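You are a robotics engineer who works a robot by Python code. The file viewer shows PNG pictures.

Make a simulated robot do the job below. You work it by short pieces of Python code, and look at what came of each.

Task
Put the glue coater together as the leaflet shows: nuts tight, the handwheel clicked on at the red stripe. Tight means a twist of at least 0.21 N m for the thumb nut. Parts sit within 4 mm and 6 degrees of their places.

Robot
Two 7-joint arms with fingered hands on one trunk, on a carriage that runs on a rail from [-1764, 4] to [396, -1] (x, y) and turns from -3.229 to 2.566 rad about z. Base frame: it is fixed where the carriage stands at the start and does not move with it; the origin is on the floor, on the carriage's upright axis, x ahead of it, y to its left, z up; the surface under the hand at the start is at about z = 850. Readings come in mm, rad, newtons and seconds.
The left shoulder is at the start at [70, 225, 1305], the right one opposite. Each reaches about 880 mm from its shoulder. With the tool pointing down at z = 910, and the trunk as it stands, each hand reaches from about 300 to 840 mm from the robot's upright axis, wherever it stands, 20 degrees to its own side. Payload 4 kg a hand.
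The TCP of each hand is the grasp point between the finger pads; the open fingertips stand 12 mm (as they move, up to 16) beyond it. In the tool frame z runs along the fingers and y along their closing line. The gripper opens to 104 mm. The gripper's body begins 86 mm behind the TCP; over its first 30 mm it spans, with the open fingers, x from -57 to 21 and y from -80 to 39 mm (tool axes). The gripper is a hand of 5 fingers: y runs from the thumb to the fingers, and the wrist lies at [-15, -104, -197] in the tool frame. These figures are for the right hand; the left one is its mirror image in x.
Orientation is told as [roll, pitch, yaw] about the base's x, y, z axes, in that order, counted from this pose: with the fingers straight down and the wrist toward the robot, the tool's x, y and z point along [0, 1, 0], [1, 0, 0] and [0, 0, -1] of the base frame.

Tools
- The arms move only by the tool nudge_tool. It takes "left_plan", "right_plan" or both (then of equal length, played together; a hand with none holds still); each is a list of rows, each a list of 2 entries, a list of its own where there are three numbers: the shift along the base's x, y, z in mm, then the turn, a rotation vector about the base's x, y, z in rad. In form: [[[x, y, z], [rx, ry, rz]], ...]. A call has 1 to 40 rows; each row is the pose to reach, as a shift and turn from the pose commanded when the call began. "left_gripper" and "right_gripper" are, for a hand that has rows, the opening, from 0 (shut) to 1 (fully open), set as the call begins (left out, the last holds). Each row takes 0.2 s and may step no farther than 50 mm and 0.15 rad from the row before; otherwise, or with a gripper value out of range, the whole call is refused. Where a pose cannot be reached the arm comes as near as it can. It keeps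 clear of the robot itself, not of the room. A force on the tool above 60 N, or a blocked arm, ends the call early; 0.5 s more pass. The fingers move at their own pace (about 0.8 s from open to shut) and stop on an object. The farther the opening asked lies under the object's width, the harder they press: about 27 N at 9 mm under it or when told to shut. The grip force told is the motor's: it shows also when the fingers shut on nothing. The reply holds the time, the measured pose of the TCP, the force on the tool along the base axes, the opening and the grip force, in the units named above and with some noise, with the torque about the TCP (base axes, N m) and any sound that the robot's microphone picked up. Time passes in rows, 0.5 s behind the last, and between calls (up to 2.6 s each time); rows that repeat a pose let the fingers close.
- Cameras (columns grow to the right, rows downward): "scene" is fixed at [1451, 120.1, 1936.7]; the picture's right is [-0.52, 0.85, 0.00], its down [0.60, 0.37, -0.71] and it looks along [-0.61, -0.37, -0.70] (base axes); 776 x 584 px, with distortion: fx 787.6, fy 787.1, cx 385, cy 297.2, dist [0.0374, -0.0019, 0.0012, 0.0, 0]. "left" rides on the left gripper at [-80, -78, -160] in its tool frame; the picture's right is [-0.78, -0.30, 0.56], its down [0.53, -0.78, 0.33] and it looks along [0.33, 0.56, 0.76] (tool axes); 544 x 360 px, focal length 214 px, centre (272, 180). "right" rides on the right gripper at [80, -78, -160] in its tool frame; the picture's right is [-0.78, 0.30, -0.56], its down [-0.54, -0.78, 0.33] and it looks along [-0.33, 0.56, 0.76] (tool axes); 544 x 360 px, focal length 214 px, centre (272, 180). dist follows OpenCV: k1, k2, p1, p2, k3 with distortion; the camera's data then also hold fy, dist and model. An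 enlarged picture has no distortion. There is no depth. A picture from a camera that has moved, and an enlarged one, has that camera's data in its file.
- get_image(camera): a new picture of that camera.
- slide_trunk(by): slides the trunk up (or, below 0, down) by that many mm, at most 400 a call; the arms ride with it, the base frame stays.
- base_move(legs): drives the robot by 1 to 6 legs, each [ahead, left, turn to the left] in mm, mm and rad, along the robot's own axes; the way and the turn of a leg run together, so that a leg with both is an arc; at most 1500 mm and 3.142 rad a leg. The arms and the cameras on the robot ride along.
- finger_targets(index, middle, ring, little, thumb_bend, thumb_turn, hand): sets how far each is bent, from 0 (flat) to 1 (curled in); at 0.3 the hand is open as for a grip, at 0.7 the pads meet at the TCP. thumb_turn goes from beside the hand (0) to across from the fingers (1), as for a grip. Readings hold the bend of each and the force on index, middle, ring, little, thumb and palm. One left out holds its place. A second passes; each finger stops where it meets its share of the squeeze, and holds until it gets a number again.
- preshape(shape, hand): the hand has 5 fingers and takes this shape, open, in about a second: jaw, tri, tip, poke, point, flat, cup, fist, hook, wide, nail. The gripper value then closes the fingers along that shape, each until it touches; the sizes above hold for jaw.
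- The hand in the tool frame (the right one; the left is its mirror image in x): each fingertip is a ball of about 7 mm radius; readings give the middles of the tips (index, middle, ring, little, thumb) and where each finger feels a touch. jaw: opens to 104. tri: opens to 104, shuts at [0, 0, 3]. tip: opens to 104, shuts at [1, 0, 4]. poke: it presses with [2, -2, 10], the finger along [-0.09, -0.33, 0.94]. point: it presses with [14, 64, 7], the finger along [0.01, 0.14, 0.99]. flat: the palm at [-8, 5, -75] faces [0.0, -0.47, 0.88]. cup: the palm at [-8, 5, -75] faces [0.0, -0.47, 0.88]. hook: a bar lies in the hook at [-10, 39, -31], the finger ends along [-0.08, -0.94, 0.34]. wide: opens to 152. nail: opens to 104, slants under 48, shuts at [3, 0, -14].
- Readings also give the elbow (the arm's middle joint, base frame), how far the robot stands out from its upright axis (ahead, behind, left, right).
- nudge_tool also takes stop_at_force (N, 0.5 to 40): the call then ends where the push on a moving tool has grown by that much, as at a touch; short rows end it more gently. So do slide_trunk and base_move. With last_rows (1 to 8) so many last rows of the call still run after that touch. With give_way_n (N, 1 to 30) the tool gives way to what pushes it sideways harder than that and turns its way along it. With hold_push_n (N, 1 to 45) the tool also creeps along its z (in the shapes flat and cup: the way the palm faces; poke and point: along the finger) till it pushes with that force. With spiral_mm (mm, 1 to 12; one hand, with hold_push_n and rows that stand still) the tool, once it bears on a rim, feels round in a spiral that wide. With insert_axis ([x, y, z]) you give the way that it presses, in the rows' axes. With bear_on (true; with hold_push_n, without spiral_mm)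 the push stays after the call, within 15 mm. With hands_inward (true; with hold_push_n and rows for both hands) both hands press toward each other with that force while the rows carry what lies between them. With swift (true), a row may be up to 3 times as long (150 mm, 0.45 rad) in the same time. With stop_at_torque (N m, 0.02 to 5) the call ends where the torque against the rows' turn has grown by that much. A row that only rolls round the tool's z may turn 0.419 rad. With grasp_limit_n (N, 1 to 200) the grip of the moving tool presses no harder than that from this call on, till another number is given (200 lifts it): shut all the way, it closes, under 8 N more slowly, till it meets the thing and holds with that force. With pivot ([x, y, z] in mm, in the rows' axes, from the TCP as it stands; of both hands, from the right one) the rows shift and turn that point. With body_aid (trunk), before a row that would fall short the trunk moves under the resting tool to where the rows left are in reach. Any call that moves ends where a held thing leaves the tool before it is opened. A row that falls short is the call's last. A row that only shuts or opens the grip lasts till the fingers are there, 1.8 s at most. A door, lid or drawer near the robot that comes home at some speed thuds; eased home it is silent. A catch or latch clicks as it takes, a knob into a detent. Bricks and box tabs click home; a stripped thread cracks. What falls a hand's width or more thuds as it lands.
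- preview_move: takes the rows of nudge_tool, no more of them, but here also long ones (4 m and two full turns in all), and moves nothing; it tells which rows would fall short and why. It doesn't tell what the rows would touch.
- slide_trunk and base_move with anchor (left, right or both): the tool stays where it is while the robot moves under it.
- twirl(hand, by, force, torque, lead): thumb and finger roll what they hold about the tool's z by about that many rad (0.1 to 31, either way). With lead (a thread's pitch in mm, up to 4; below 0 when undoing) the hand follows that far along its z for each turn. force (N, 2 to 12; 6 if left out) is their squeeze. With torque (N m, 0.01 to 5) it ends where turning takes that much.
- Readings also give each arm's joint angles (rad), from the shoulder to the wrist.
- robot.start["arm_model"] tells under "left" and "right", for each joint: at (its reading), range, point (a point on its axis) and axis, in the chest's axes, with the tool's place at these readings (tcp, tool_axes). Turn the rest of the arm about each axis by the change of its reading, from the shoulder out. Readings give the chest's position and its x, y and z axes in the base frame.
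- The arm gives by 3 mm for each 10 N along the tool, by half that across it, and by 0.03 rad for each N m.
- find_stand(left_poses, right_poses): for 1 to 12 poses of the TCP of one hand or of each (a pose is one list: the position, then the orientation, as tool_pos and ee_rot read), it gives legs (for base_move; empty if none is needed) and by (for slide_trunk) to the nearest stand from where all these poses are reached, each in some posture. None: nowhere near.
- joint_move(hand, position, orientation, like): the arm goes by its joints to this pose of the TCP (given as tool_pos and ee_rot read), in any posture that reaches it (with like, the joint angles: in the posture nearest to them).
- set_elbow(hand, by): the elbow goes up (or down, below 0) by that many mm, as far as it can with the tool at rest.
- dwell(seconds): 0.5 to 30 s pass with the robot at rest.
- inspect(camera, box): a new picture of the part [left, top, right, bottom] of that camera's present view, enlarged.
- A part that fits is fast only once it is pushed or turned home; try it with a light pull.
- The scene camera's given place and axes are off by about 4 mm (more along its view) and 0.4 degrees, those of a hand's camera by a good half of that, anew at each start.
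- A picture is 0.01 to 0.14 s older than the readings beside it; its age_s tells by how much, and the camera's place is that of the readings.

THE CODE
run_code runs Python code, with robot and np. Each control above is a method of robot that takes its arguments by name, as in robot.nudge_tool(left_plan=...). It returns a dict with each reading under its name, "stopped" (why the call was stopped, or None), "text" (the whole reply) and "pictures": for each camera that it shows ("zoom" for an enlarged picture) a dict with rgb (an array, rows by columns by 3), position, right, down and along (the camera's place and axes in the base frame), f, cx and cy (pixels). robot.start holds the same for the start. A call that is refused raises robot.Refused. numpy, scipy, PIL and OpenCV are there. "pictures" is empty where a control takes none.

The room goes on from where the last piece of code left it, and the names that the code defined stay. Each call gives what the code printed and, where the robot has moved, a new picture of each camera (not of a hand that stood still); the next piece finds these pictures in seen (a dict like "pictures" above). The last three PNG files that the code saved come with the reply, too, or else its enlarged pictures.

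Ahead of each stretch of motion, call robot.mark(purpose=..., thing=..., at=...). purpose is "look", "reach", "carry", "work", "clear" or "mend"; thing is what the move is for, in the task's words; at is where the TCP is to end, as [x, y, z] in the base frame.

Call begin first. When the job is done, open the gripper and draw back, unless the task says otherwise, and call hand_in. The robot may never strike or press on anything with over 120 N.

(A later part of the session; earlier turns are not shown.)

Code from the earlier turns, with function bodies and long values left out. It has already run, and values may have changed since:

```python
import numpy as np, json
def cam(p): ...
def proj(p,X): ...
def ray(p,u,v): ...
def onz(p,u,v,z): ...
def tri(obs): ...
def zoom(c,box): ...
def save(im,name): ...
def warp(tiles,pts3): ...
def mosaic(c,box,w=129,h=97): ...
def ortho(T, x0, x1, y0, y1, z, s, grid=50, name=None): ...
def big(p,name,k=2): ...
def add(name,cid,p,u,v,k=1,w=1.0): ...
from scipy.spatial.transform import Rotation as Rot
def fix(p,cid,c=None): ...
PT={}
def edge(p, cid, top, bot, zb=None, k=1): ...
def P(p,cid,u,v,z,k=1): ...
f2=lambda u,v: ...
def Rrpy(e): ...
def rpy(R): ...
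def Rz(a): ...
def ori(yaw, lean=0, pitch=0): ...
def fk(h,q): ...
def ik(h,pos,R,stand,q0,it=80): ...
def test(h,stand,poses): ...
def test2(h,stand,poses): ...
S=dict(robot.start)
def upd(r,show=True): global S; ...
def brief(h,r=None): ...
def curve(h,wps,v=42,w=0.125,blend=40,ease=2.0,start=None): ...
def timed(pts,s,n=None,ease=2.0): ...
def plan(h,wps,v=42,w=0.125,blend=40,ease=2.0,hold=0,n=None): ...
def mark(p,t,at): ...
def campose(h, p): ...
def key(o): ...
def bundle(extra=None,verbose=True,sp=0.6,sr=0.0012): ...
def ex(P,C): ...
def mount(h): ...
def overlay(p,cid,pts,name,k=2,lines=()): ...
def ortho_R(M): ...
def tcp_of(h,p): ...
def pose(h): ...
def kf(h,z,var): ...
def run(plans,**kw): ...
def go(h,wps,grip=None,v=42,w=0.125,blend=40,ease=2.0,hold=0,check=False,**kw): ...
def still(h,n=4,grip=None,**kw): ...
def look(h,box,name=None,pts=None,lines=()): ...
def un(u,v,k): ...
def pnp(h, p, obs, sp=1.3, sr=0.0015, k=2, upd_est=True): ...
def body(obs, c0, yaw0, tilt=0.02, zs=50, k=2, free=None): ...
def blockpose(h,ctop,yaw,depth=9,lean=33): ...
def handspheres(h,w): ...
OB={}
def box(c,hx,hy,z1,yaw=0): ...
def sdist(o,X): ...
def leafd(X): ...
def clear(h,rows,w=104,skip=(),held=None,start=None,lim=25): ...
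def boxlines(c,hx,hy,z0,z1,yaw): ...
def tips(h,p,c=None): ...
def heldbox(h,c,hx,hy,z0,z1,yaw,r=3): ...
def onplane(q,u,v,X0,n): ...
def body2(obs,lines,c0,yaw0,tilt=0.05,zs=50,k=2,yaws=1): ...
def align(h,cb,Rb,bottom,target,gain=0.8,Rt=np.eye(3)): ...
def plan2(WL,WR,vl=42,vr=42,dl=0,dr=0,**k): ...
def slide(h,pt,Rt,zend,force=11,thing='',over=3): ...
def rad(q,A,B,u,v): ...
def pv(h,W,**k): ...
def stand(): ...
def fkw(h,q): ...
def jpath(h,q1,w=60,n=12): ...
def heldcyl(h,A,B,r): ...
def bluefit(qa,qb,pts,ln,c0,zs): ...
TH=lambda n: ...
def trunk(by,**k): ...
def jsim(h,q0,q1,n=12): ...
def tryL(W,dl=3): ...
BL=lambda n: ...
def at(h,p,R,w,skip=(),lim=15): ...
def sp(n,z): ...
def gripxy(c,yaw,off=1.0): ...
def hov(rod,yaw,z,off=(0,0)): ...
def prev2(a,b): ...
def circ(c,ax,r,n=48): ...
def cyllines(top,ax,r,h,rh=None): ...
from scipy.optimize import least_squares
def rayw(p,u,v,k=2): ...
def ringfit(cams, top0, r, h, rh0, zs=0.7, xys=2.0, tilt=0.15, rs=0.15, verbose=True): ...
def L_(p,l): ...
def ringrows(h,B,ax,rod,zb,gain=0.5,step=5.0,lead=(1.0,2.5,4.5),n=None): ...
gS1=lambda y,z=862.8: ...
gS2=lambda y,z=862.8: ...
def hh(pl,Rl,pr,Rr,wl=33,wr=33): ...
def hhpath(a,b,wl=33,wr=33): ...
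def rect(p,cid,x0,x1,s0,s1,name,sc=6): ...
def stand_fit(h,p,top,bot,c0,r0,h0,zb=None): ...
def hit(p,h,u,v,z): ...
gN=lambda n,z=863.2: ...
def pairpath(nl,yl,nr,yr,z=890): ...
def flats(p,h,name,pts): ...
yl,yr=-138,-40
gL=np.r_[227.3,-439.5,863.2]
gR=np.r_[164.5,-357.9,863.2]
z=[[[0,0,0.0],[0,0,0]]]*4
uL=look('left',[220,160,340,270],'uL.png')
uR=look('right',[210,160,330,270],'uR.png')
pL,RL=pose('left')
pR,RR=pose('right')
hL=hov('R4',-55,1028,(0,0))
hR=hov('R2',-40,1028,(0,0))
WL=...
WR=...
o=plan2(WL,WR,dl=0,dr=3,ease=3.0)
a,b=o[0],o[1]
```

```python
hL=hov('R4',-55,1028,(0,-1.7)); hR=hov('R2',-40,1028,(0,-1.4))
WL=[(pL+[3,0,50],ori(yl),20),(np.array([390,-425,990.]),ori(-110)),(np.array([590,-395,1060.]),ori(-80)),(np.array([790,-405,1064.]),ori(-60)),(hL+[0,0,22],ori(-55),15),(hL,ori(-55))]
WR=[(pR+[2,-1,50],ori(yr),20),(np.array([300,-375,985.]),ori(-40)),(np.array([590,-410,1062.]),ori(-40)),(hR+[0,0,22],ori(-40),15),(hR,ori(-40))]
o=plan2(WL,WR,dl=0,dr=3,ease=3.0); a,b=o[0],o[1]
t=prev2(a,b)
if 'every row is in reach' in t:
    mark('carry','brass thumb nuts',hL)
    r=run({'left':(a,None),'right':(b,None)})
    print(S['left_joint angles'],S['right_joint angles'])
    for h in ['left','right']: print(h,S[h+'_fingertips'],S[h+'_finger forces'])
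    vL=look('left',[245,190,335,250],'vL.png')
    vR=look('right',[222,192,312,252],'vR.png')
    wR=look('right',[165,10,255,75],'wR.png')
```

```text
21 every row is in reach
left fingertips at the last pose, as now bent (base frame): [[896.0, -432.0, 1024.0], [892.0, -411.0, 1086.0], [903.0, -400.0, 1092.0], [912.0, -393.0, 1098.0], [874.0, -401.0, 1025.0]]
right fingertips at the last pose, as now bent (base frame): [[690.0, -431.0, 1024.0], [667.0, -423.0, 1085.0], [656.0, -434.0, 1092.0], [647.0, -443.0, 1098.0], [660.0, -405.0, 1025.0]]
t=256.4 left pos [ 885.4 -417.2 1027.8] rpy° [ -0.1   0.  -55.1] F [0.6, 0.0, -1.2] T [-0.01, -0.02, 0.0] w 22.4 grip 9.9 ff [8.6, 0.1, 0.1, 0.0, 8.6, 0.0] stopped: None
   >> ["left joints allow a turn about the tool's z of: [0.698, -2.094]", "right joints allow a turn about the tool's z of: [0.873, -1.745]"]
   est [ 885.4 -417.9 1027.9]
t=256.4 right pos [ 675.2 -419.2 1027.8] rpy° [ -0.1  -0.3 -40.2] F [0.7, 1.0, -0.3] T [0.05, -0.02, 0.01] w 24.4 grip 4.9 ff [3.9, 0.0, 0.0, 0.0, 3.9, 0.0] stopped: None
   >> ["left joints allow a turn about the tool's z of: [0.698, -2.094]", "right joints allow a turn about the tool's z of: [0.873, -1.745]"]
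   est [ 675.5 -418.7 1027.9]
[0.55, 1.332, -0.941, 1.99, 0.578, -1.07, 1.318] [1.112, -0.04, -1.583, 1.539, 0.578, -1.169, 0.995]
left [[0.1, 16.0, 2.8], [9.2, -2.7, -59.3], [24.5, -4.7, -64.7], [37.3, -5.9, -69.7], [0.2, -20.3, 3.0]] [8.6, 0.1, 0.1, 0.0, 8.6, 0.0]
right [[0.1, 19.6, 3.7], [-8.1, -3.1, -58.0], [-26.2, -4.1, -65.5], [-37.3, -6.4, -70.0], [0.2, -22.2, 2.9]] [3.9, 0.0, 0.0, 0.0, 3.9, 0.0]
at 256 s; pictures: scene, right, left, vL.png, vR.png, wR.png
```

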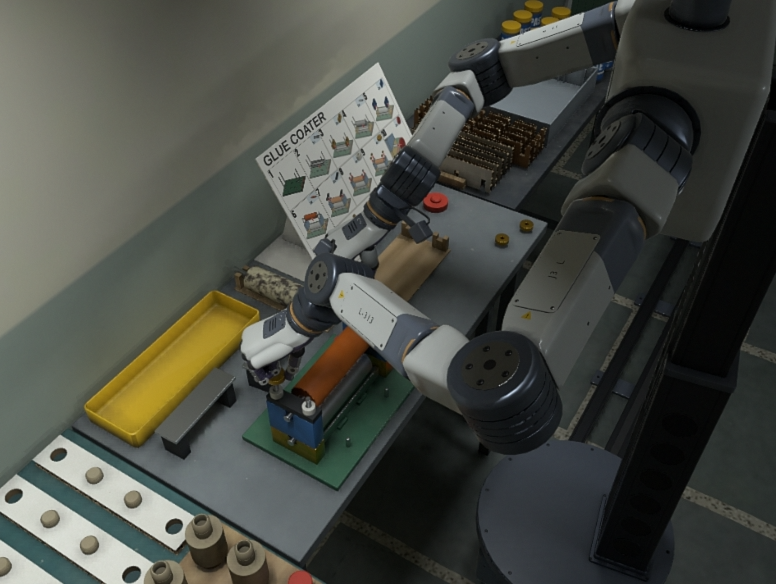

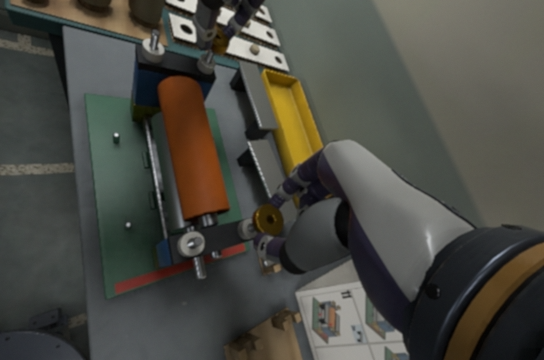

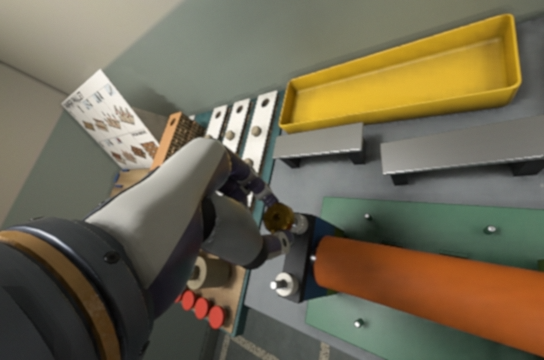

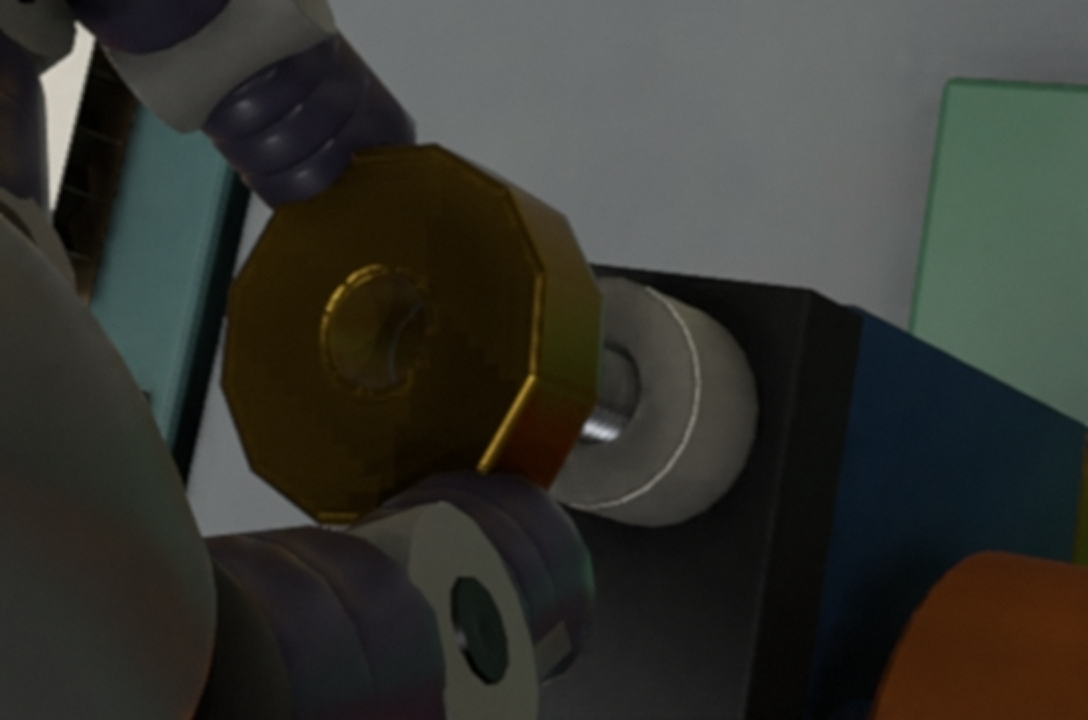

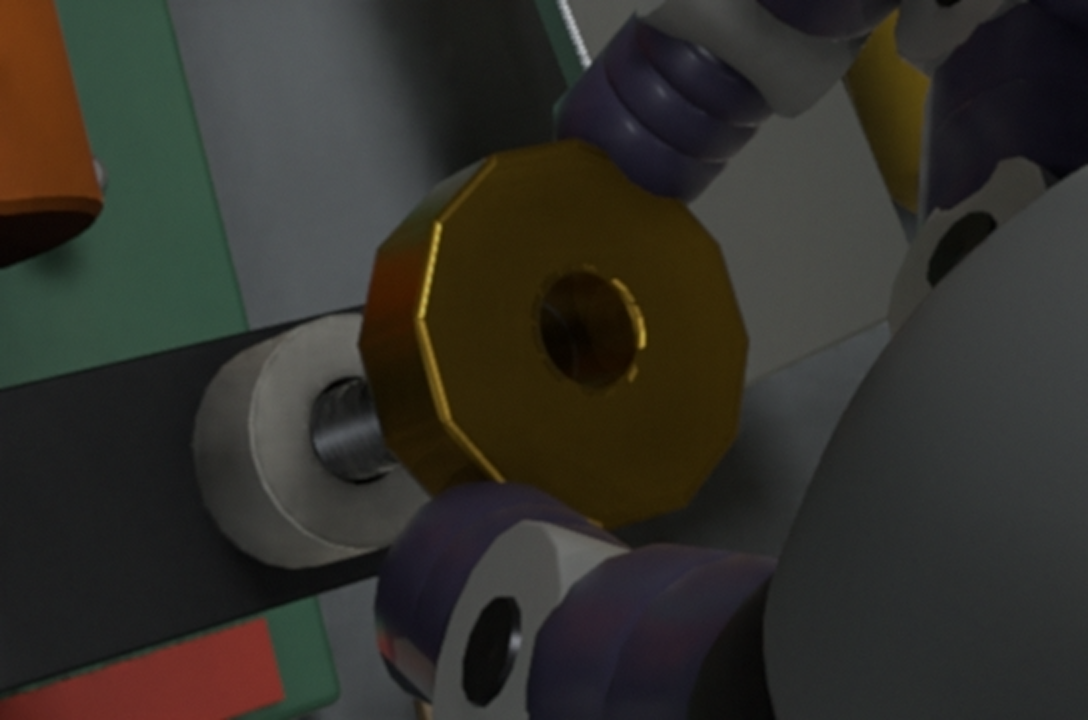

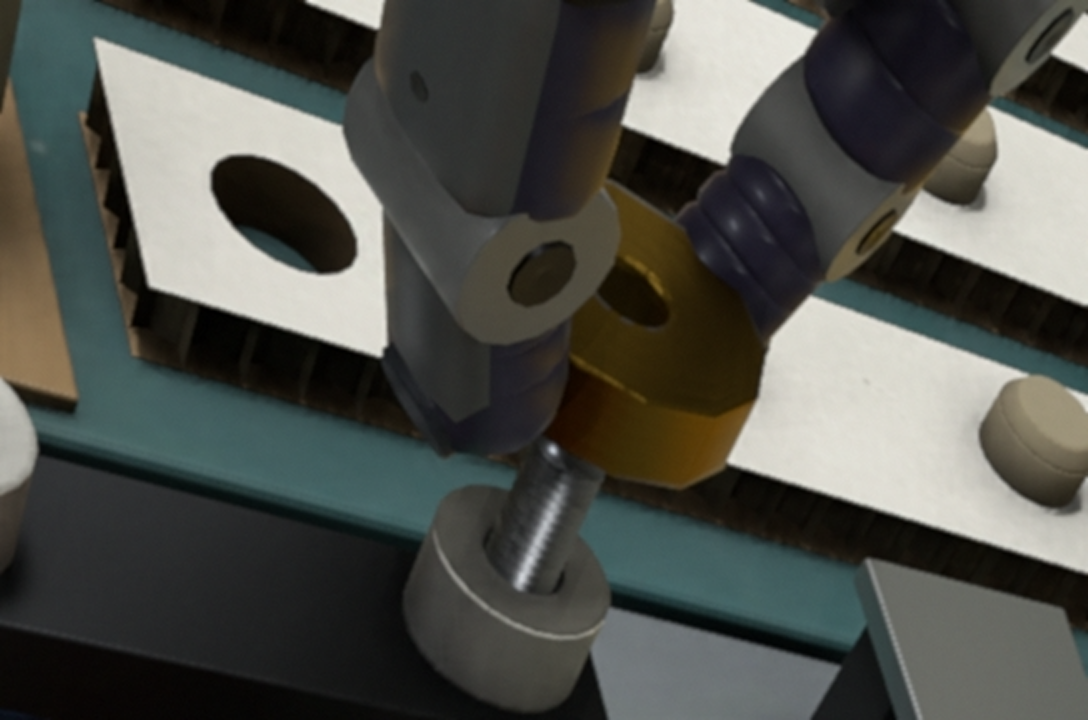

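```python
uL=look('left',[255,195,395,335],'uL.png')
uR=look('right',[100,120,290,270],'uR.png')
xR=look('right',[135,15,235,85],'xR.png')
```

```text
at 256 s; pictures: uL.png, uR.png, xR.png
```

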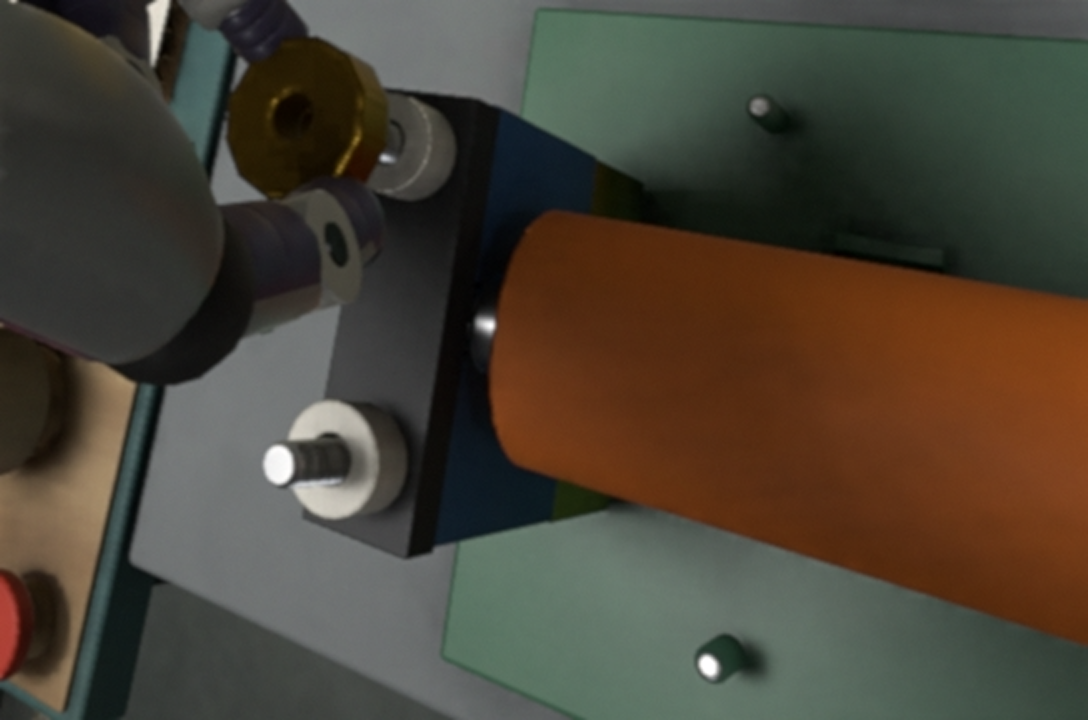

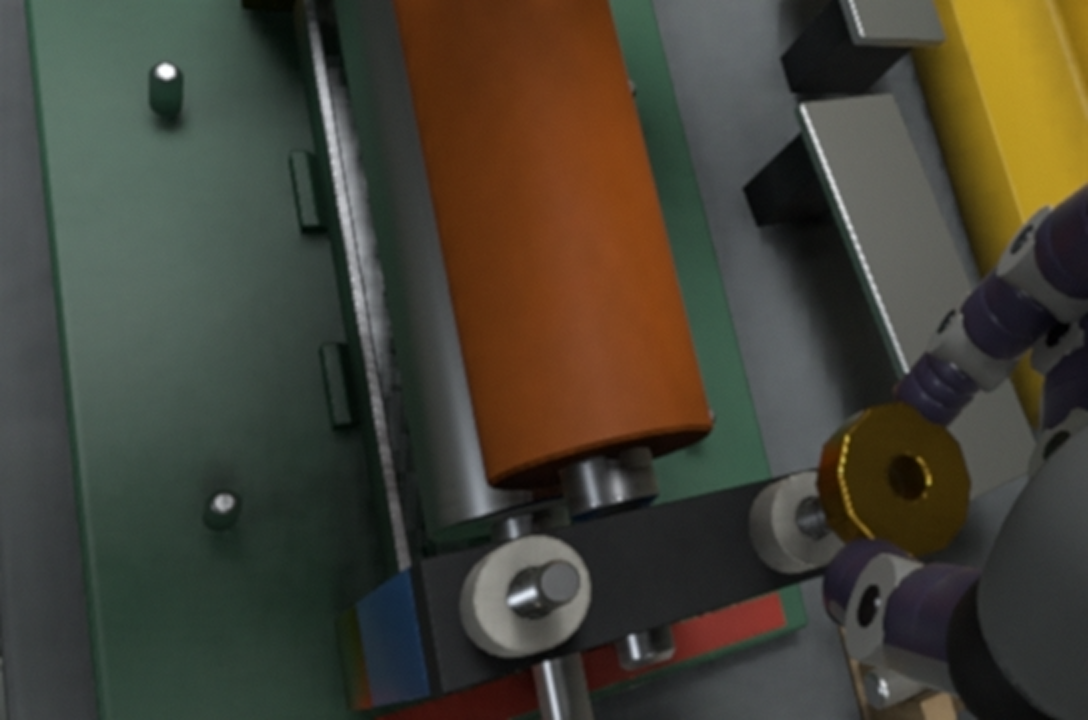

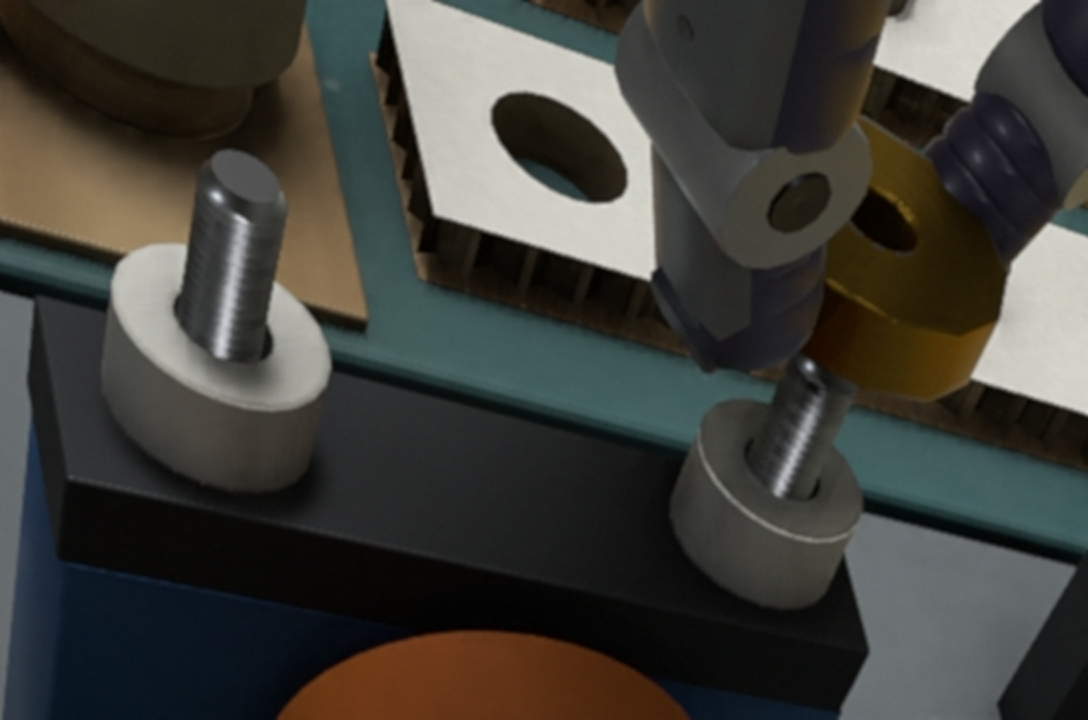

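```python
def nutfit(cams,top0,zs=1.0,xys=3.0,tilt=0.1,H=13.0):
    n=len(cams)
    def res(x):
        T=top0+x[:3]; Qn=Rot.from_rotvec([-x[4],x[3],0]).as_matrix(); r=15+x[6]
        an=x[5]+np.arange(12)*np.pi/6; ring=np.c_[r*np.cos(an),r*np.sin(an),np.zeros(12)]
        CT=T+(ring+[0,0,-0.3])@Qn.T; CB=T+(ring+[0,0,-9.7])@Qn.T
        out=[x[0]/xys,x[1]/xys,x[2]/zs,x[3]/tilt,x[4]/tilt,x[6]/0.1]
        for i,cm in enumerate(cams):
            d=x[7+6*i:13+6*i]; out+=list(d[:3]/1.0)+list(d[3:]/0.002)
            Q=Rot.from_rotvec(d[3:]).as_matrix()
            def RW(p,u,v):
                o,e=rayw(fix(p,cm['cid']),u,v); return o+d[:3],Q@e
            for p,nm,u,v in cm.get('pts',[]):
                X=np.array(PT[nm] if isinstance(nm,str) else nm); o,e=RW(p,u,v); w=X-o; w=w-(w@e)*e; out+=list(w/0.25)
            for p,nm,u,v in cm.get('rods',[]):
                X=np.array(PT[nm+'t']); o,e=RW(p,u,v); m=np.cross(e,[0,0,1]); m/=np.linalg.norm(m); out.append((abs((X-o)@m)-4.0)/0.2)
            for key,C in [('top',CT),('bot',CB)]:
                for p,u,v in cm.get(key,[]):
                    o,e=RW(p,u,v); W=C-o; W=W-np.outer(W@e,e); j=np.linalg.norm(W,axis=1).argmin(); out+=list(W[j]/0.3)
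        return np.array(out)
    best=None
    # start from the corners' mean
    cm=cams[0]; X=np.array([hit(p,cm['cid'],u,v,top0[2]) for p,u,v in cm['top']]); c=least_squares(lambda x: np.linalg.norm(X[:,:2]-x,axis=1)-15,top0[:2]).x
    ph=np.angle(np.exp(12j*np.arctan2(*(X[:,:2]-c)[:,[1,0]].T)).mean())/12
    x0=np.zeros(7+6*n); x0[:2]=c-top0[:2]; x0[5]=ph
    s=least_squares(res,x0,x_scale=np.r_[[1,1,1,.05,.05,.05,.1],np.tile([1,1,1,.002,.002,.002],n)],loss='soft_l1',f_scale=2)
    x=s.x; T=top0+x[:3]; ax=Rot.from_rotvec([-x[4],x[3],0]).as_matrix()[:,2]; cov=np.linalg.inv(s.jac.T@s.jac)
    print('top',np.round(T,2),'hub',np.round(T-H*ax,2),'tilt°',np.round(np.degrees(ax[:2]),1),'r',round(15+x[6],2),'sd',np.round(np.sqrt(np.diag(cov))[:5],2),'rms',round(np.sqrt(np.mean(s.fun**2)),2),'max',round(abs(s.fun).max(),1))
    for i in range(n): print('  cam',cams[i]['cid'],np.round(x[7+6*i:10+6*i],2),np.round(x[10+6*i:13+6*i]*1000,1))
    return T,ax,T-H*ax
camL=dict(cid='left',pts=[(uL,'R3t',279,465),(uL,'D4t',759,106),(uL,'D3t',709,664)],
  top=L_(vL,[(434,144),(508,181),(546,272),(537,378),(482,473),(322,523),(250,468),(221,382),(228,290)]),bot=L_(vL,[(566,215),(601,293),(597,398)]))
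ptsR=[(uR,'D3t',166,71),(uR,'D1t',224,504),(uR,'R1t',560,581),(xR,'R3t',246,177)]
rodsR=[(wR,'R4',520,470),(wR,'R4',492,540),(wR,'R4',598,495),(wR,'R4',566,565)]
camR2=dict(cid='right',pts=ptsR,rods=rodsR,top=L_(wR,[(757,400),(716,416),(648,402),(767,345)]),bot=L_(wR,[(724,468),(681,488),(613,476)]))
camR=dict(cid='right',pts=ptsR,rods=rodsR,top=L_(vR,[(492,154),(582,140),(718,243),(749,343),(738,437),(688,505),(602,529),(442,420),(417,320),(435,221)]),bot=L_(vR,[(380,248),(358,343),(384,441)]))
pL,RL=pose('left'); pR,RR=pose('right'); print(pL,pR)
TL,aL,BL_=nutfit([camL],pL+[0,0,0.7])
TL,aL,BL_=nutfit([camL,camR2],pL+[0,0,0.7])
TR,aR,BR_=nutfit([camR],pR+[0,0,0.4])
print(PT['R4t'],PT['R2t'])
for h,T in [('left',TL),('right',TR)]:
    t,Rr=tcp_of(h,vL if h=='left' else vR); print(h,t,np.round((T-t)@Rr,2))
```

```text
[ 885.437 -417.949 1027.89 ] [ 675.525 -418.726 1027.887]
top [ 884.12 -415.95 1027.98] hub [ 884.01 -416.05 1014.98] tilt° [0.5 0.5] r 14.96 sd [0.63 0.28 0.89 0.02 0.02] rms 0.47 max 1.2
  cam left [ 0.5   0.14 -0.16] [ 1.  -0.6 -0.9]
top [ 883.94 -415.83 1028.51] hub [ 883.84 -415.9  1015.51] tilt° [0.4 0.3] r 14.92 sd [0.44 0.24 0.48 0.01 0.01] rms 0.49 max 1.4
  cam left [ 0.65  0.19 -0.  ] [ 0.7 -0.1 -0.5]
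  cam right [ 0.33 -0.64 -1.32] [-0.4  0.1  0.8]
top [ 676.27 -418.49 1027.55] hub [ 676.05 -418.84 1014.55] tilt° [1.  1.5] r 14.93 sd [0.22 0.66 0.89 0.02 0.02] rms 0.47 max 1.0
  cam right [ 0.37 -0.49 -1.  ] [-0.9  0.6  0.8]
[ 884.507 -417.474 1009.816] [ 674.874 -417.211 1009.907]
left [ 884.66  -417.345 1027.737] [ 0.27 -1.65 -0.78]
right [ 676.576 -417.531 1028.487] [-0.93  0.39  0.94]
at 256 s; pictures: none, as the robot has not moved
```

```python
BLm=np.array([883.9,-415.95,1015.4]); BRm=np.array([676.0,-418.3,1015.2])
a=ringrows('left',BLm,aL,'R4',1003.0,n=7,lead=(0.5,1.8,3.6),gain=0.0); b=ringrows('right',BRm,aR,'R2',1003.0,n=7,lead=(0.5,1.8,3.6),gain=0.3)
print(np.round(np.array(a).reshape(-1,6)[:,:3],1).tolist())
mark('carry','brass thumb nuts',pose('left')[0]+a[-1][0])
r=run({'left':(a,None),'right':(b,None)},stop_at_force=2.5)
for h in ['left','right']: print(h,S[h+'_fingertips'],S[h+'_finger forces'])
vL=look('left',[245,190,335,250],'vL.png')
vR=look('right',[222,192,312,252],'vR.png')
wR=look('right',[165,10,255,75],'wR.png')
```

```text
[[0.3, -0.8, -0.5], [0.6, -1.4, -1.8], [0.6, -1.5, -3.6], [0.6, -1.5, -5.8], [0.6, -1.5, -8.0], [0.6, -1.5, -10.2], [0.6, -1.5, -12.4]]
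t=258.3 left pos [ 886.7 -420.7 1015.4] rpy° [ -0.1   0.  -55.1] F [-0.3, 1.0, -0.3] T [0.0, -0.03, -0.02] w 22.4 grip 10.6 ff [8.4, 0.1, 0.1, 0.1, 9.0, 0.1] stopped: None
   >> ["left joints allow a turn about the tool's z of: [0.698, -2.094]", "right joints allow a turn about the tool's z of: [0.873, -1.745]"]
   est [ 886.3 -420.  1015.5]
t=258.3 right pos [ 674.3 -417.4 1016.4] rpy° [  0.6  -0.1 -40.3] F [0.1, -0.1, -0.3] T [0.0, 0.0, -0.01] w 24.5 grip 4.5 ff [3.8, 0.0, 0.0, 0.1, 3.7, 0.1] stopped: None
   >> ["left joints allow a turn about the tool's z of: [0.698, -2.094]", "right joints allow a turn about the tool's z of: [0.873, -1.745]"]
   est [ 674.3 -417.6 1016. ]
left [[0.1, 16.0, 2.8], [9.2, -2.7, -59.3], [24.5, -4.7, -64.7], [37.3, -5.9, -69.7], [0.2, -20.3, 3.0]] [8.4, 0.1, 0.1, 0.1, 9.0, 0.1]
right [[0.1, 19.6, 3.7], [-7.5, -2.7, -56.4], [-26.3, -4.3, -64.0], [-37.0, -5.6, -68.9], [0.2, -22.2, 2.9]] [3.8, 0.0, 0.0, 0.1, 3.7, 0.1]
at 258 s; pictures: scene, right, left, vL.png, vR.png, wR.png
```

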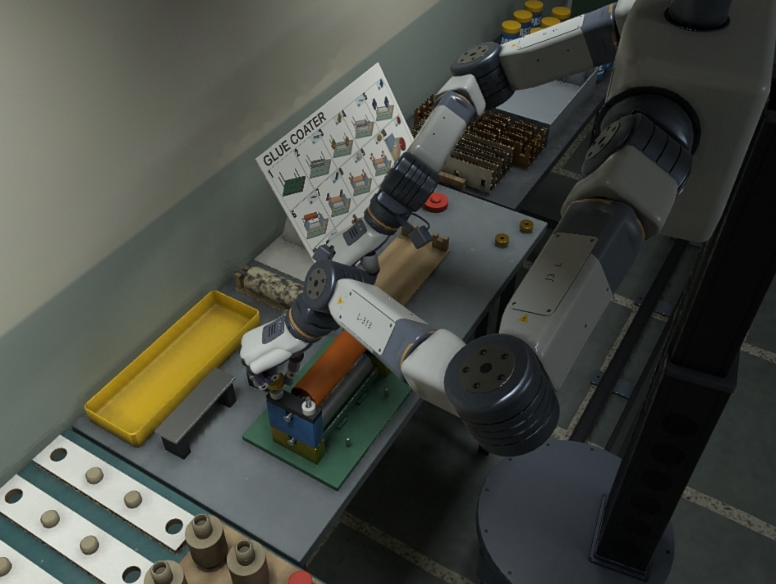

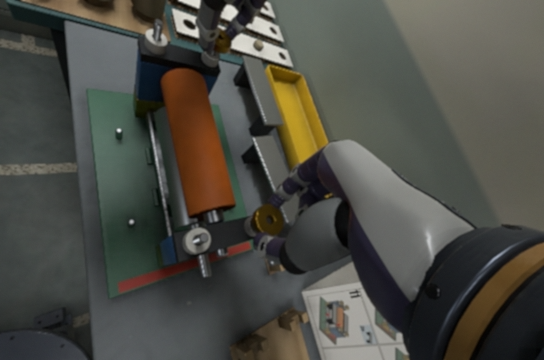

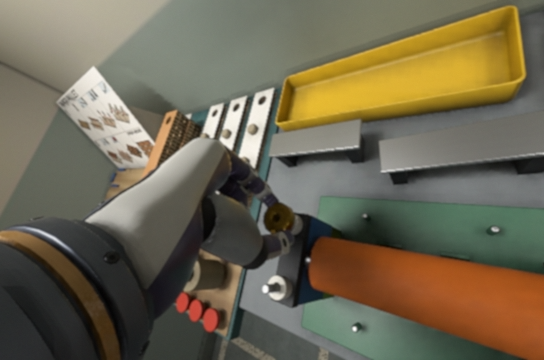

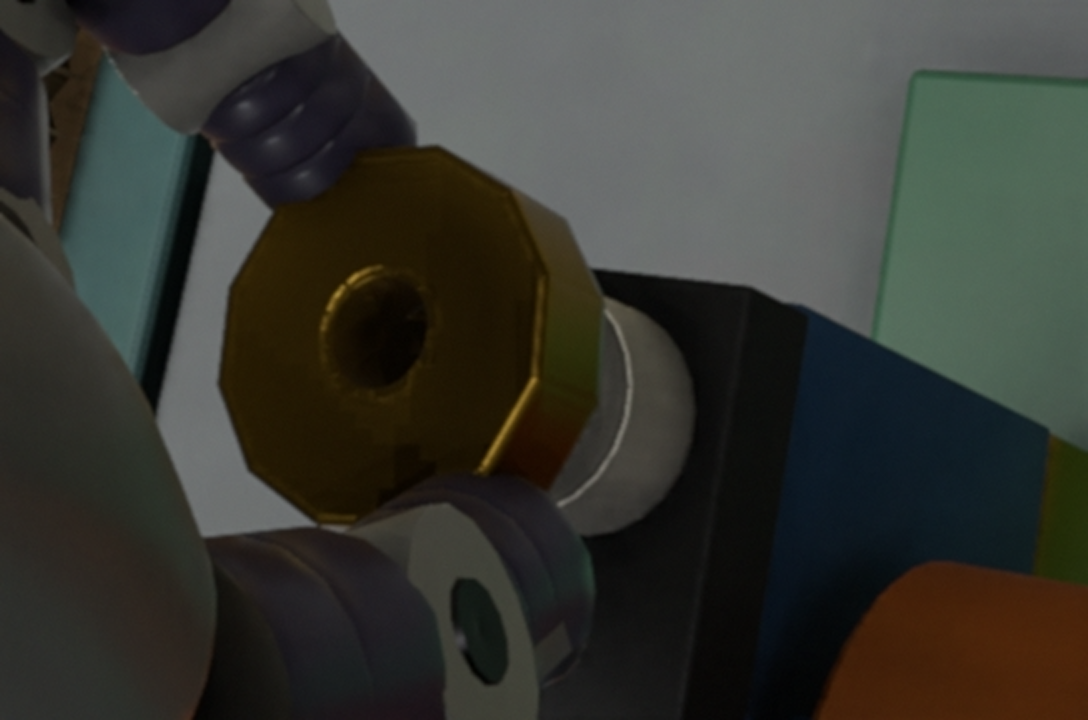

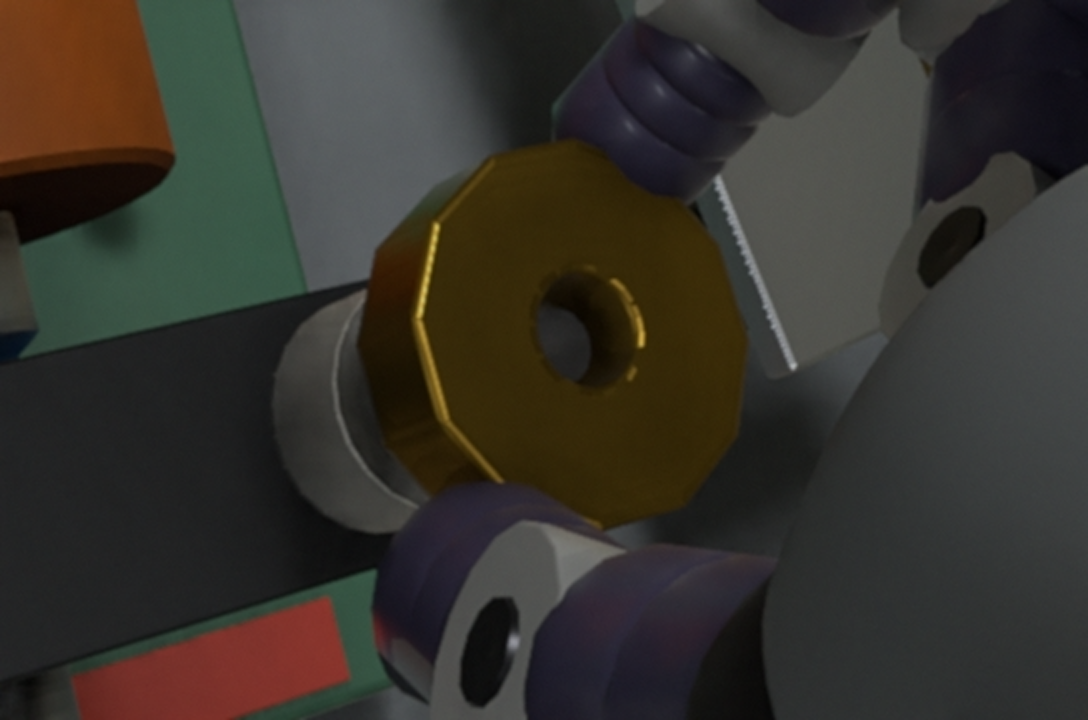

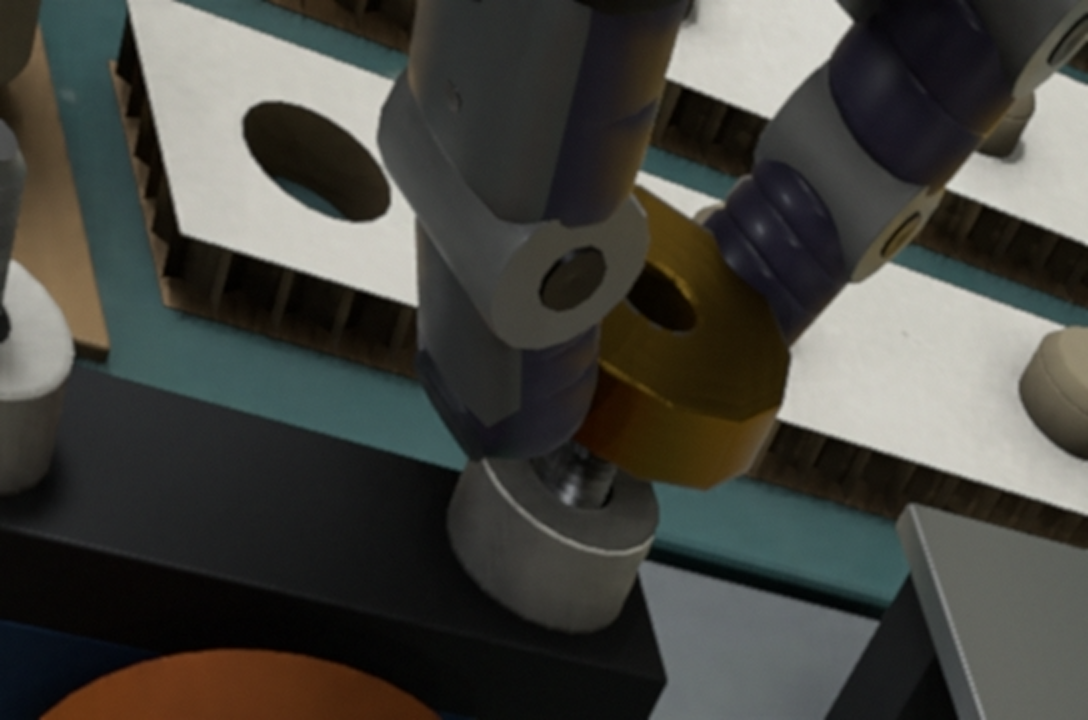

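```python
a=[[[0,0,-1.3*i],[0,0,0]] for i in range(1,7)]
mark('carry','brass thumb nuts',pose('left')[0]+[0,0,-4])
r=run({'left':(a,None),'right':(a,None)},stop_at_force=2.5)
for h in ['left','right']: print(h,S[h+'_fingertips'],S[h+'_finger forces'])
vL=look('left',[245,190,335,250],'vL.png')
vR=look('right',[222,192,312,252],'vR.png')
wR=look('right',[165,10,255,75],'wR.png')
```

```text
t=260.3 left pos [ 886.2 -419.1 1010. ] rpy° [ -0.1   0.  -55.1] F [-0.2, 0.5, 0.3] T [0.01, 0.03, -0.03] w 21.7 grip 9.5 ff [9.3, 0.0, 0.0, 0.0, 9.9, 0.1] stopped: stopped in row 6 (right hand): the force on the tool changed by as much as was asked; the commanded pose now lies on the row's line, as far along as the tool got
   >> ["left joints allow a turn about the tool's z of: [0.698, -2.094]", "right joints allow a turn about the tool's z of: [0.873, -1.745]", "stopped in row 6 (right hand): the force on the tool changed by as much as was asked; the commanded pose now lies on the row's line, as far along as the tool got"]
   est [ 886.2 -419.1 1010. ]
t=260.3 right pos [ 675.4 -418.1 1011.2] rpy° [  0.6  -0.1 -40.3] F [0.6, -0.9, 0.7] T [-0.01, -0.02, 0.0] w 24.5 grip 6.3 ff [5.4, 0.0, 0.1, 0.0, 4.4, 0.1] stopped: stopped in row 6 (right hand): the force on the tool changed by as much as was asked; the commanded pose now lies on the row's line, as far along as the tool got
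   >> ["left joints allow a turn about the tool's z of: [0.698, -2.094]", "right joints allow a turn about the tool's z of: [0.873, -1.745]", "stopped in row 6 (right hand): the force on the tool changed by as much as was asked; the commanded pose now lies on the row's line, as far along as the tool got"]
   est [ 675.4 -418.1 1011.2]
left [[0.1, 16.0, 2.8], [9.2, -2.7, -59.3], [24.8, -3.6, -65.5], [37.3, -5.9, -69.7], [0.8, -21.6, 3.2]] [9.3, 0.0, 0.0, 0.0, 9.9, 0.1]
right [[0.1, 19.6, 3.7], [-7.7, -3.0, -58.3], [-23.5, -4.4, -65.5], [-36.4, -5.9, -70.3], [-0.2, -20.3, 3.3]] [5.4, 0.0, 0.1, 0.0, 4.4, 0.1]
at 260 s; pictures: scene, right, left, vL.png, vR.png, wR.png
```

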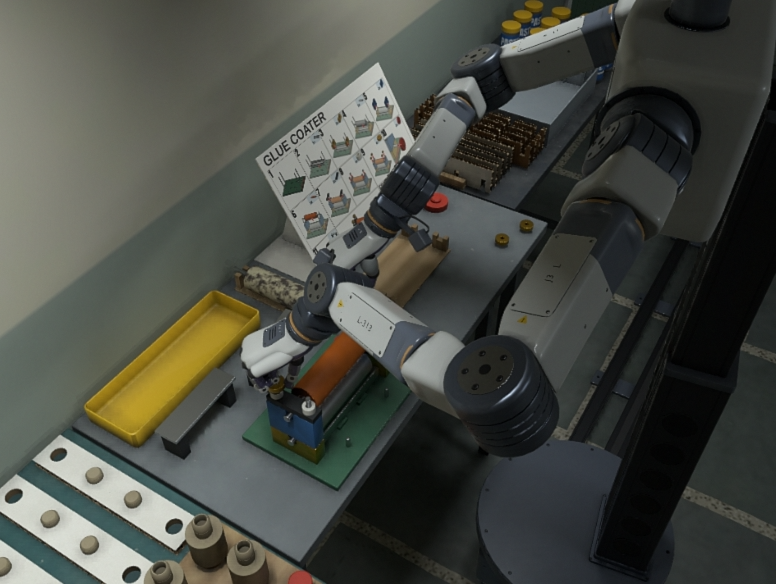

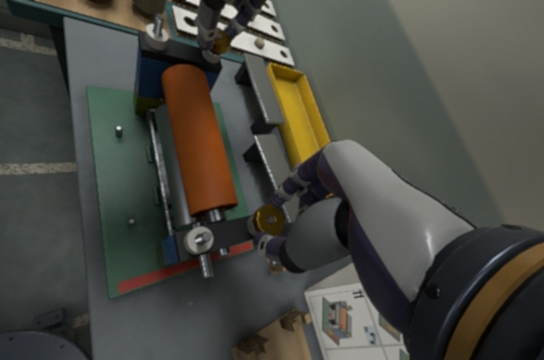

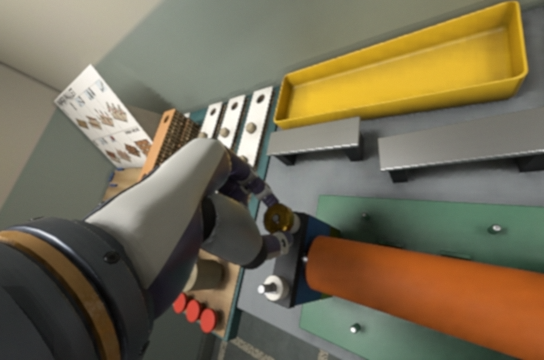

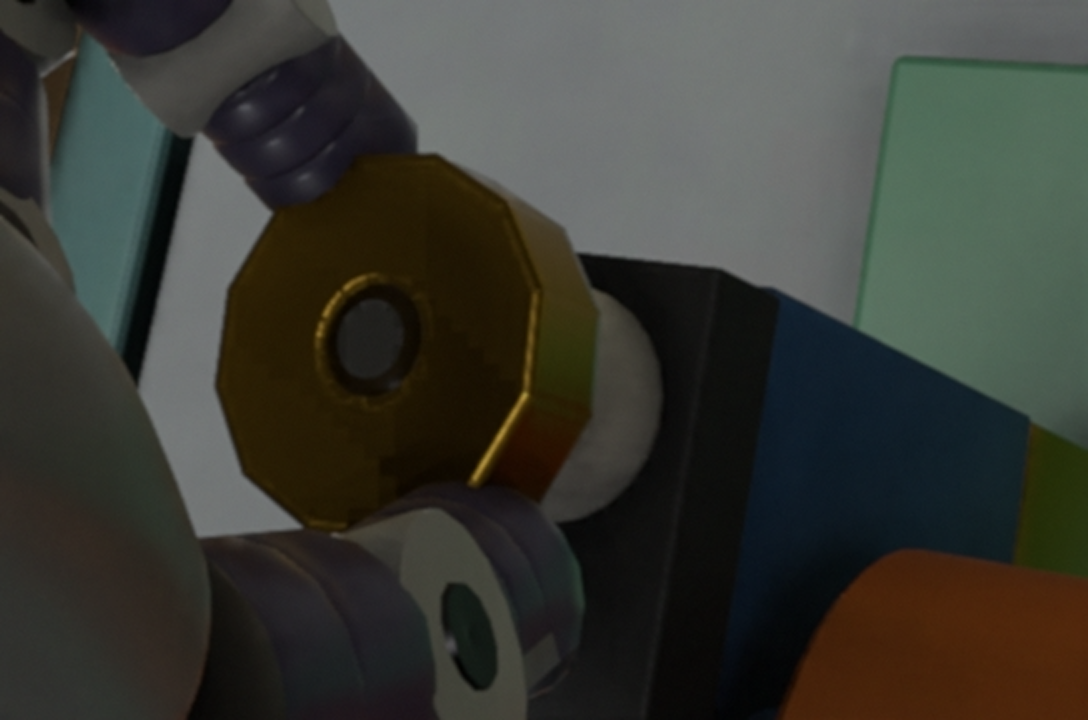

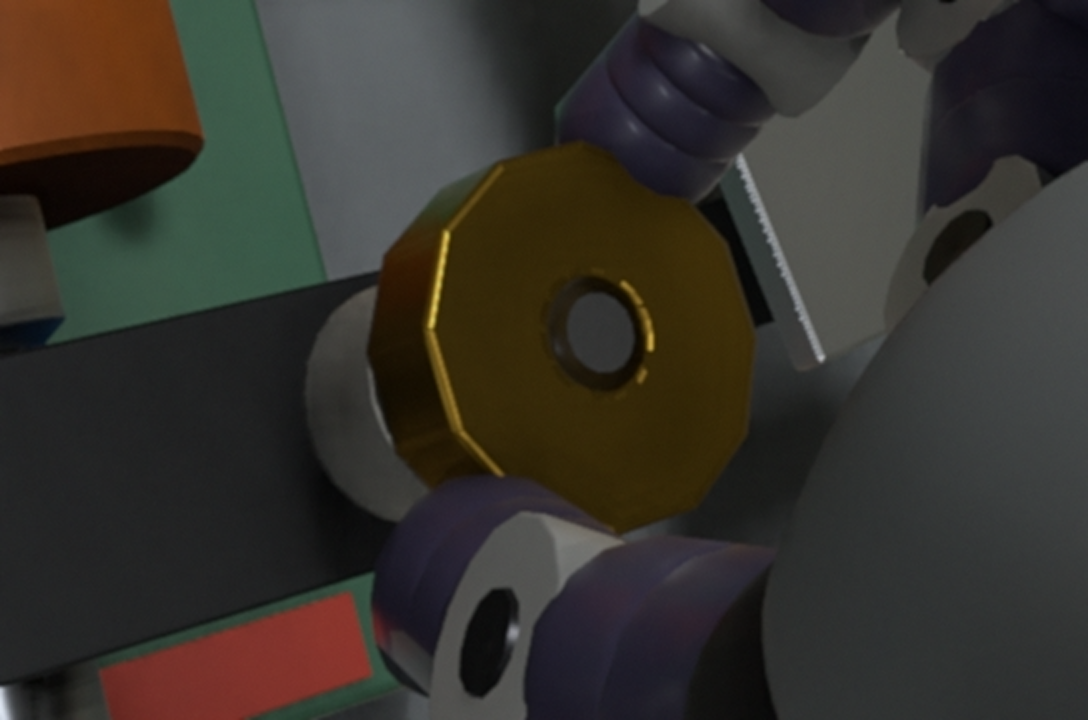

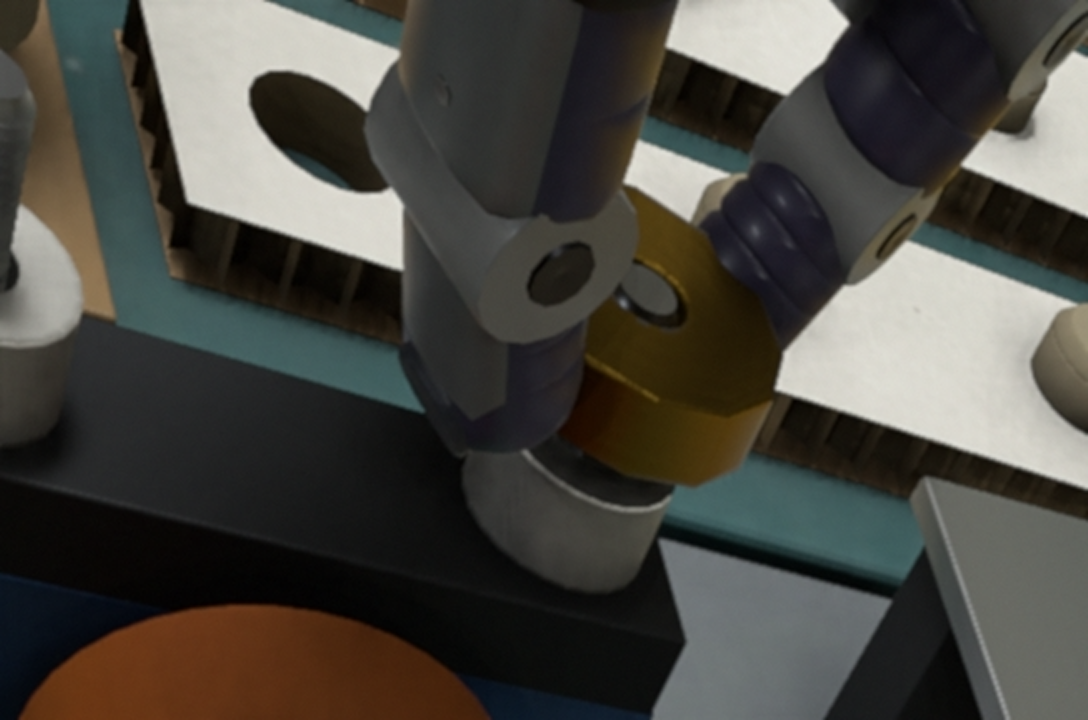

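```python
mark('work','brass thumb nut',pose('left')[0]+[0,0,-7])
r=robot.twirl(hand='left',by=19,force=7,torque=0.29,lead=1.4); upd(r)
print(r['text'])
vL=look('left',[245,190,335,250],'vL.png')
wR=look('right',[165,10,255,75],'wR.png')
```

```text
time: 319.6
left_tool_pos: [886.7, -420.1, 1007.9]
left_ee_rot: [-0.003, 0.009, -0.962]
left_wrist_force: [-0.2, -0.3, 0.5]
left_torque: [-0.02, -0.02, -0.01]
left_width: 30.6
left_gripper_force: 0.1
left_shape: tip
left_bend: [0.59, 0.96, 0.97, 0.98, 0.57, 1.0]
left_finger forces: [0.0, 0.0, 0.0, 0.0, 0.0, 0.0]
left_fingertips: [[-4.7, 21.1, 4.5], [7.7, -2.8, -51.3], [25.1, -5.0, -59.3], [35.9, -6.4, -65.5], [4.2, -24.9, 3.1]]
left_joint angles: [0.531, 1.297, -0.949, 1.944, 0.552, -1.049, 1.316]
left_elbow: [957.8, -42.9, 1296.9]
right_tool_pos: [675.2, -418.0, 1011.1]
right_ee_rot: [0.011, -0.002, -0.704]
right_wrist_force: [1.1, 0.3, 1.0]
right_torque: [0.0, 0.02, -0.01]
right_width: 23.8
right_gripper_force: 6.0
right_shape: tip
right_bend: [0.6, 1.0, 1.0, 1.0, 0.61, 1.0]
right_finger forces: [5.6, 0.0, 0.0, 0.0, 5.2, 0.1]
right_fingertips: [[0.1, 19.6, 3.7], [-8.3, -2.6, -58.6], [-25.3, -3.5, -66.0], [-37.7, -7.0, -70.5], [-0.2, -20.3, 3.3]]
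right_touch: [[1.8, 14.7, 3.5], -, -, -, [-1.4, -14.4, 3.0]]
right_joint angles: [1.077, -0.037, -1.595, 1.515, 0.555, -1.136, 0.993]
right_elbow: [264.2, -397.7, 1226.7]
trunk travel left (down, up): [-882.0, 58.0]
robot x, y, heading: [396.5, -2.4, -1.404]
stands out: [543.0, 522.0, 621.0, 2367.0]
chest position: [394.2, -0.9, 1387.8]
chest axes: [[0.1646, -0.9864, 0.0], [0.9864, 0.1646, -0.0001], [0.0001, 0.0, 1.0]]
fingers rolled: 18.675
strokes: 30
at 320 s; pictures: scene, left, vL.png, wR.png
```

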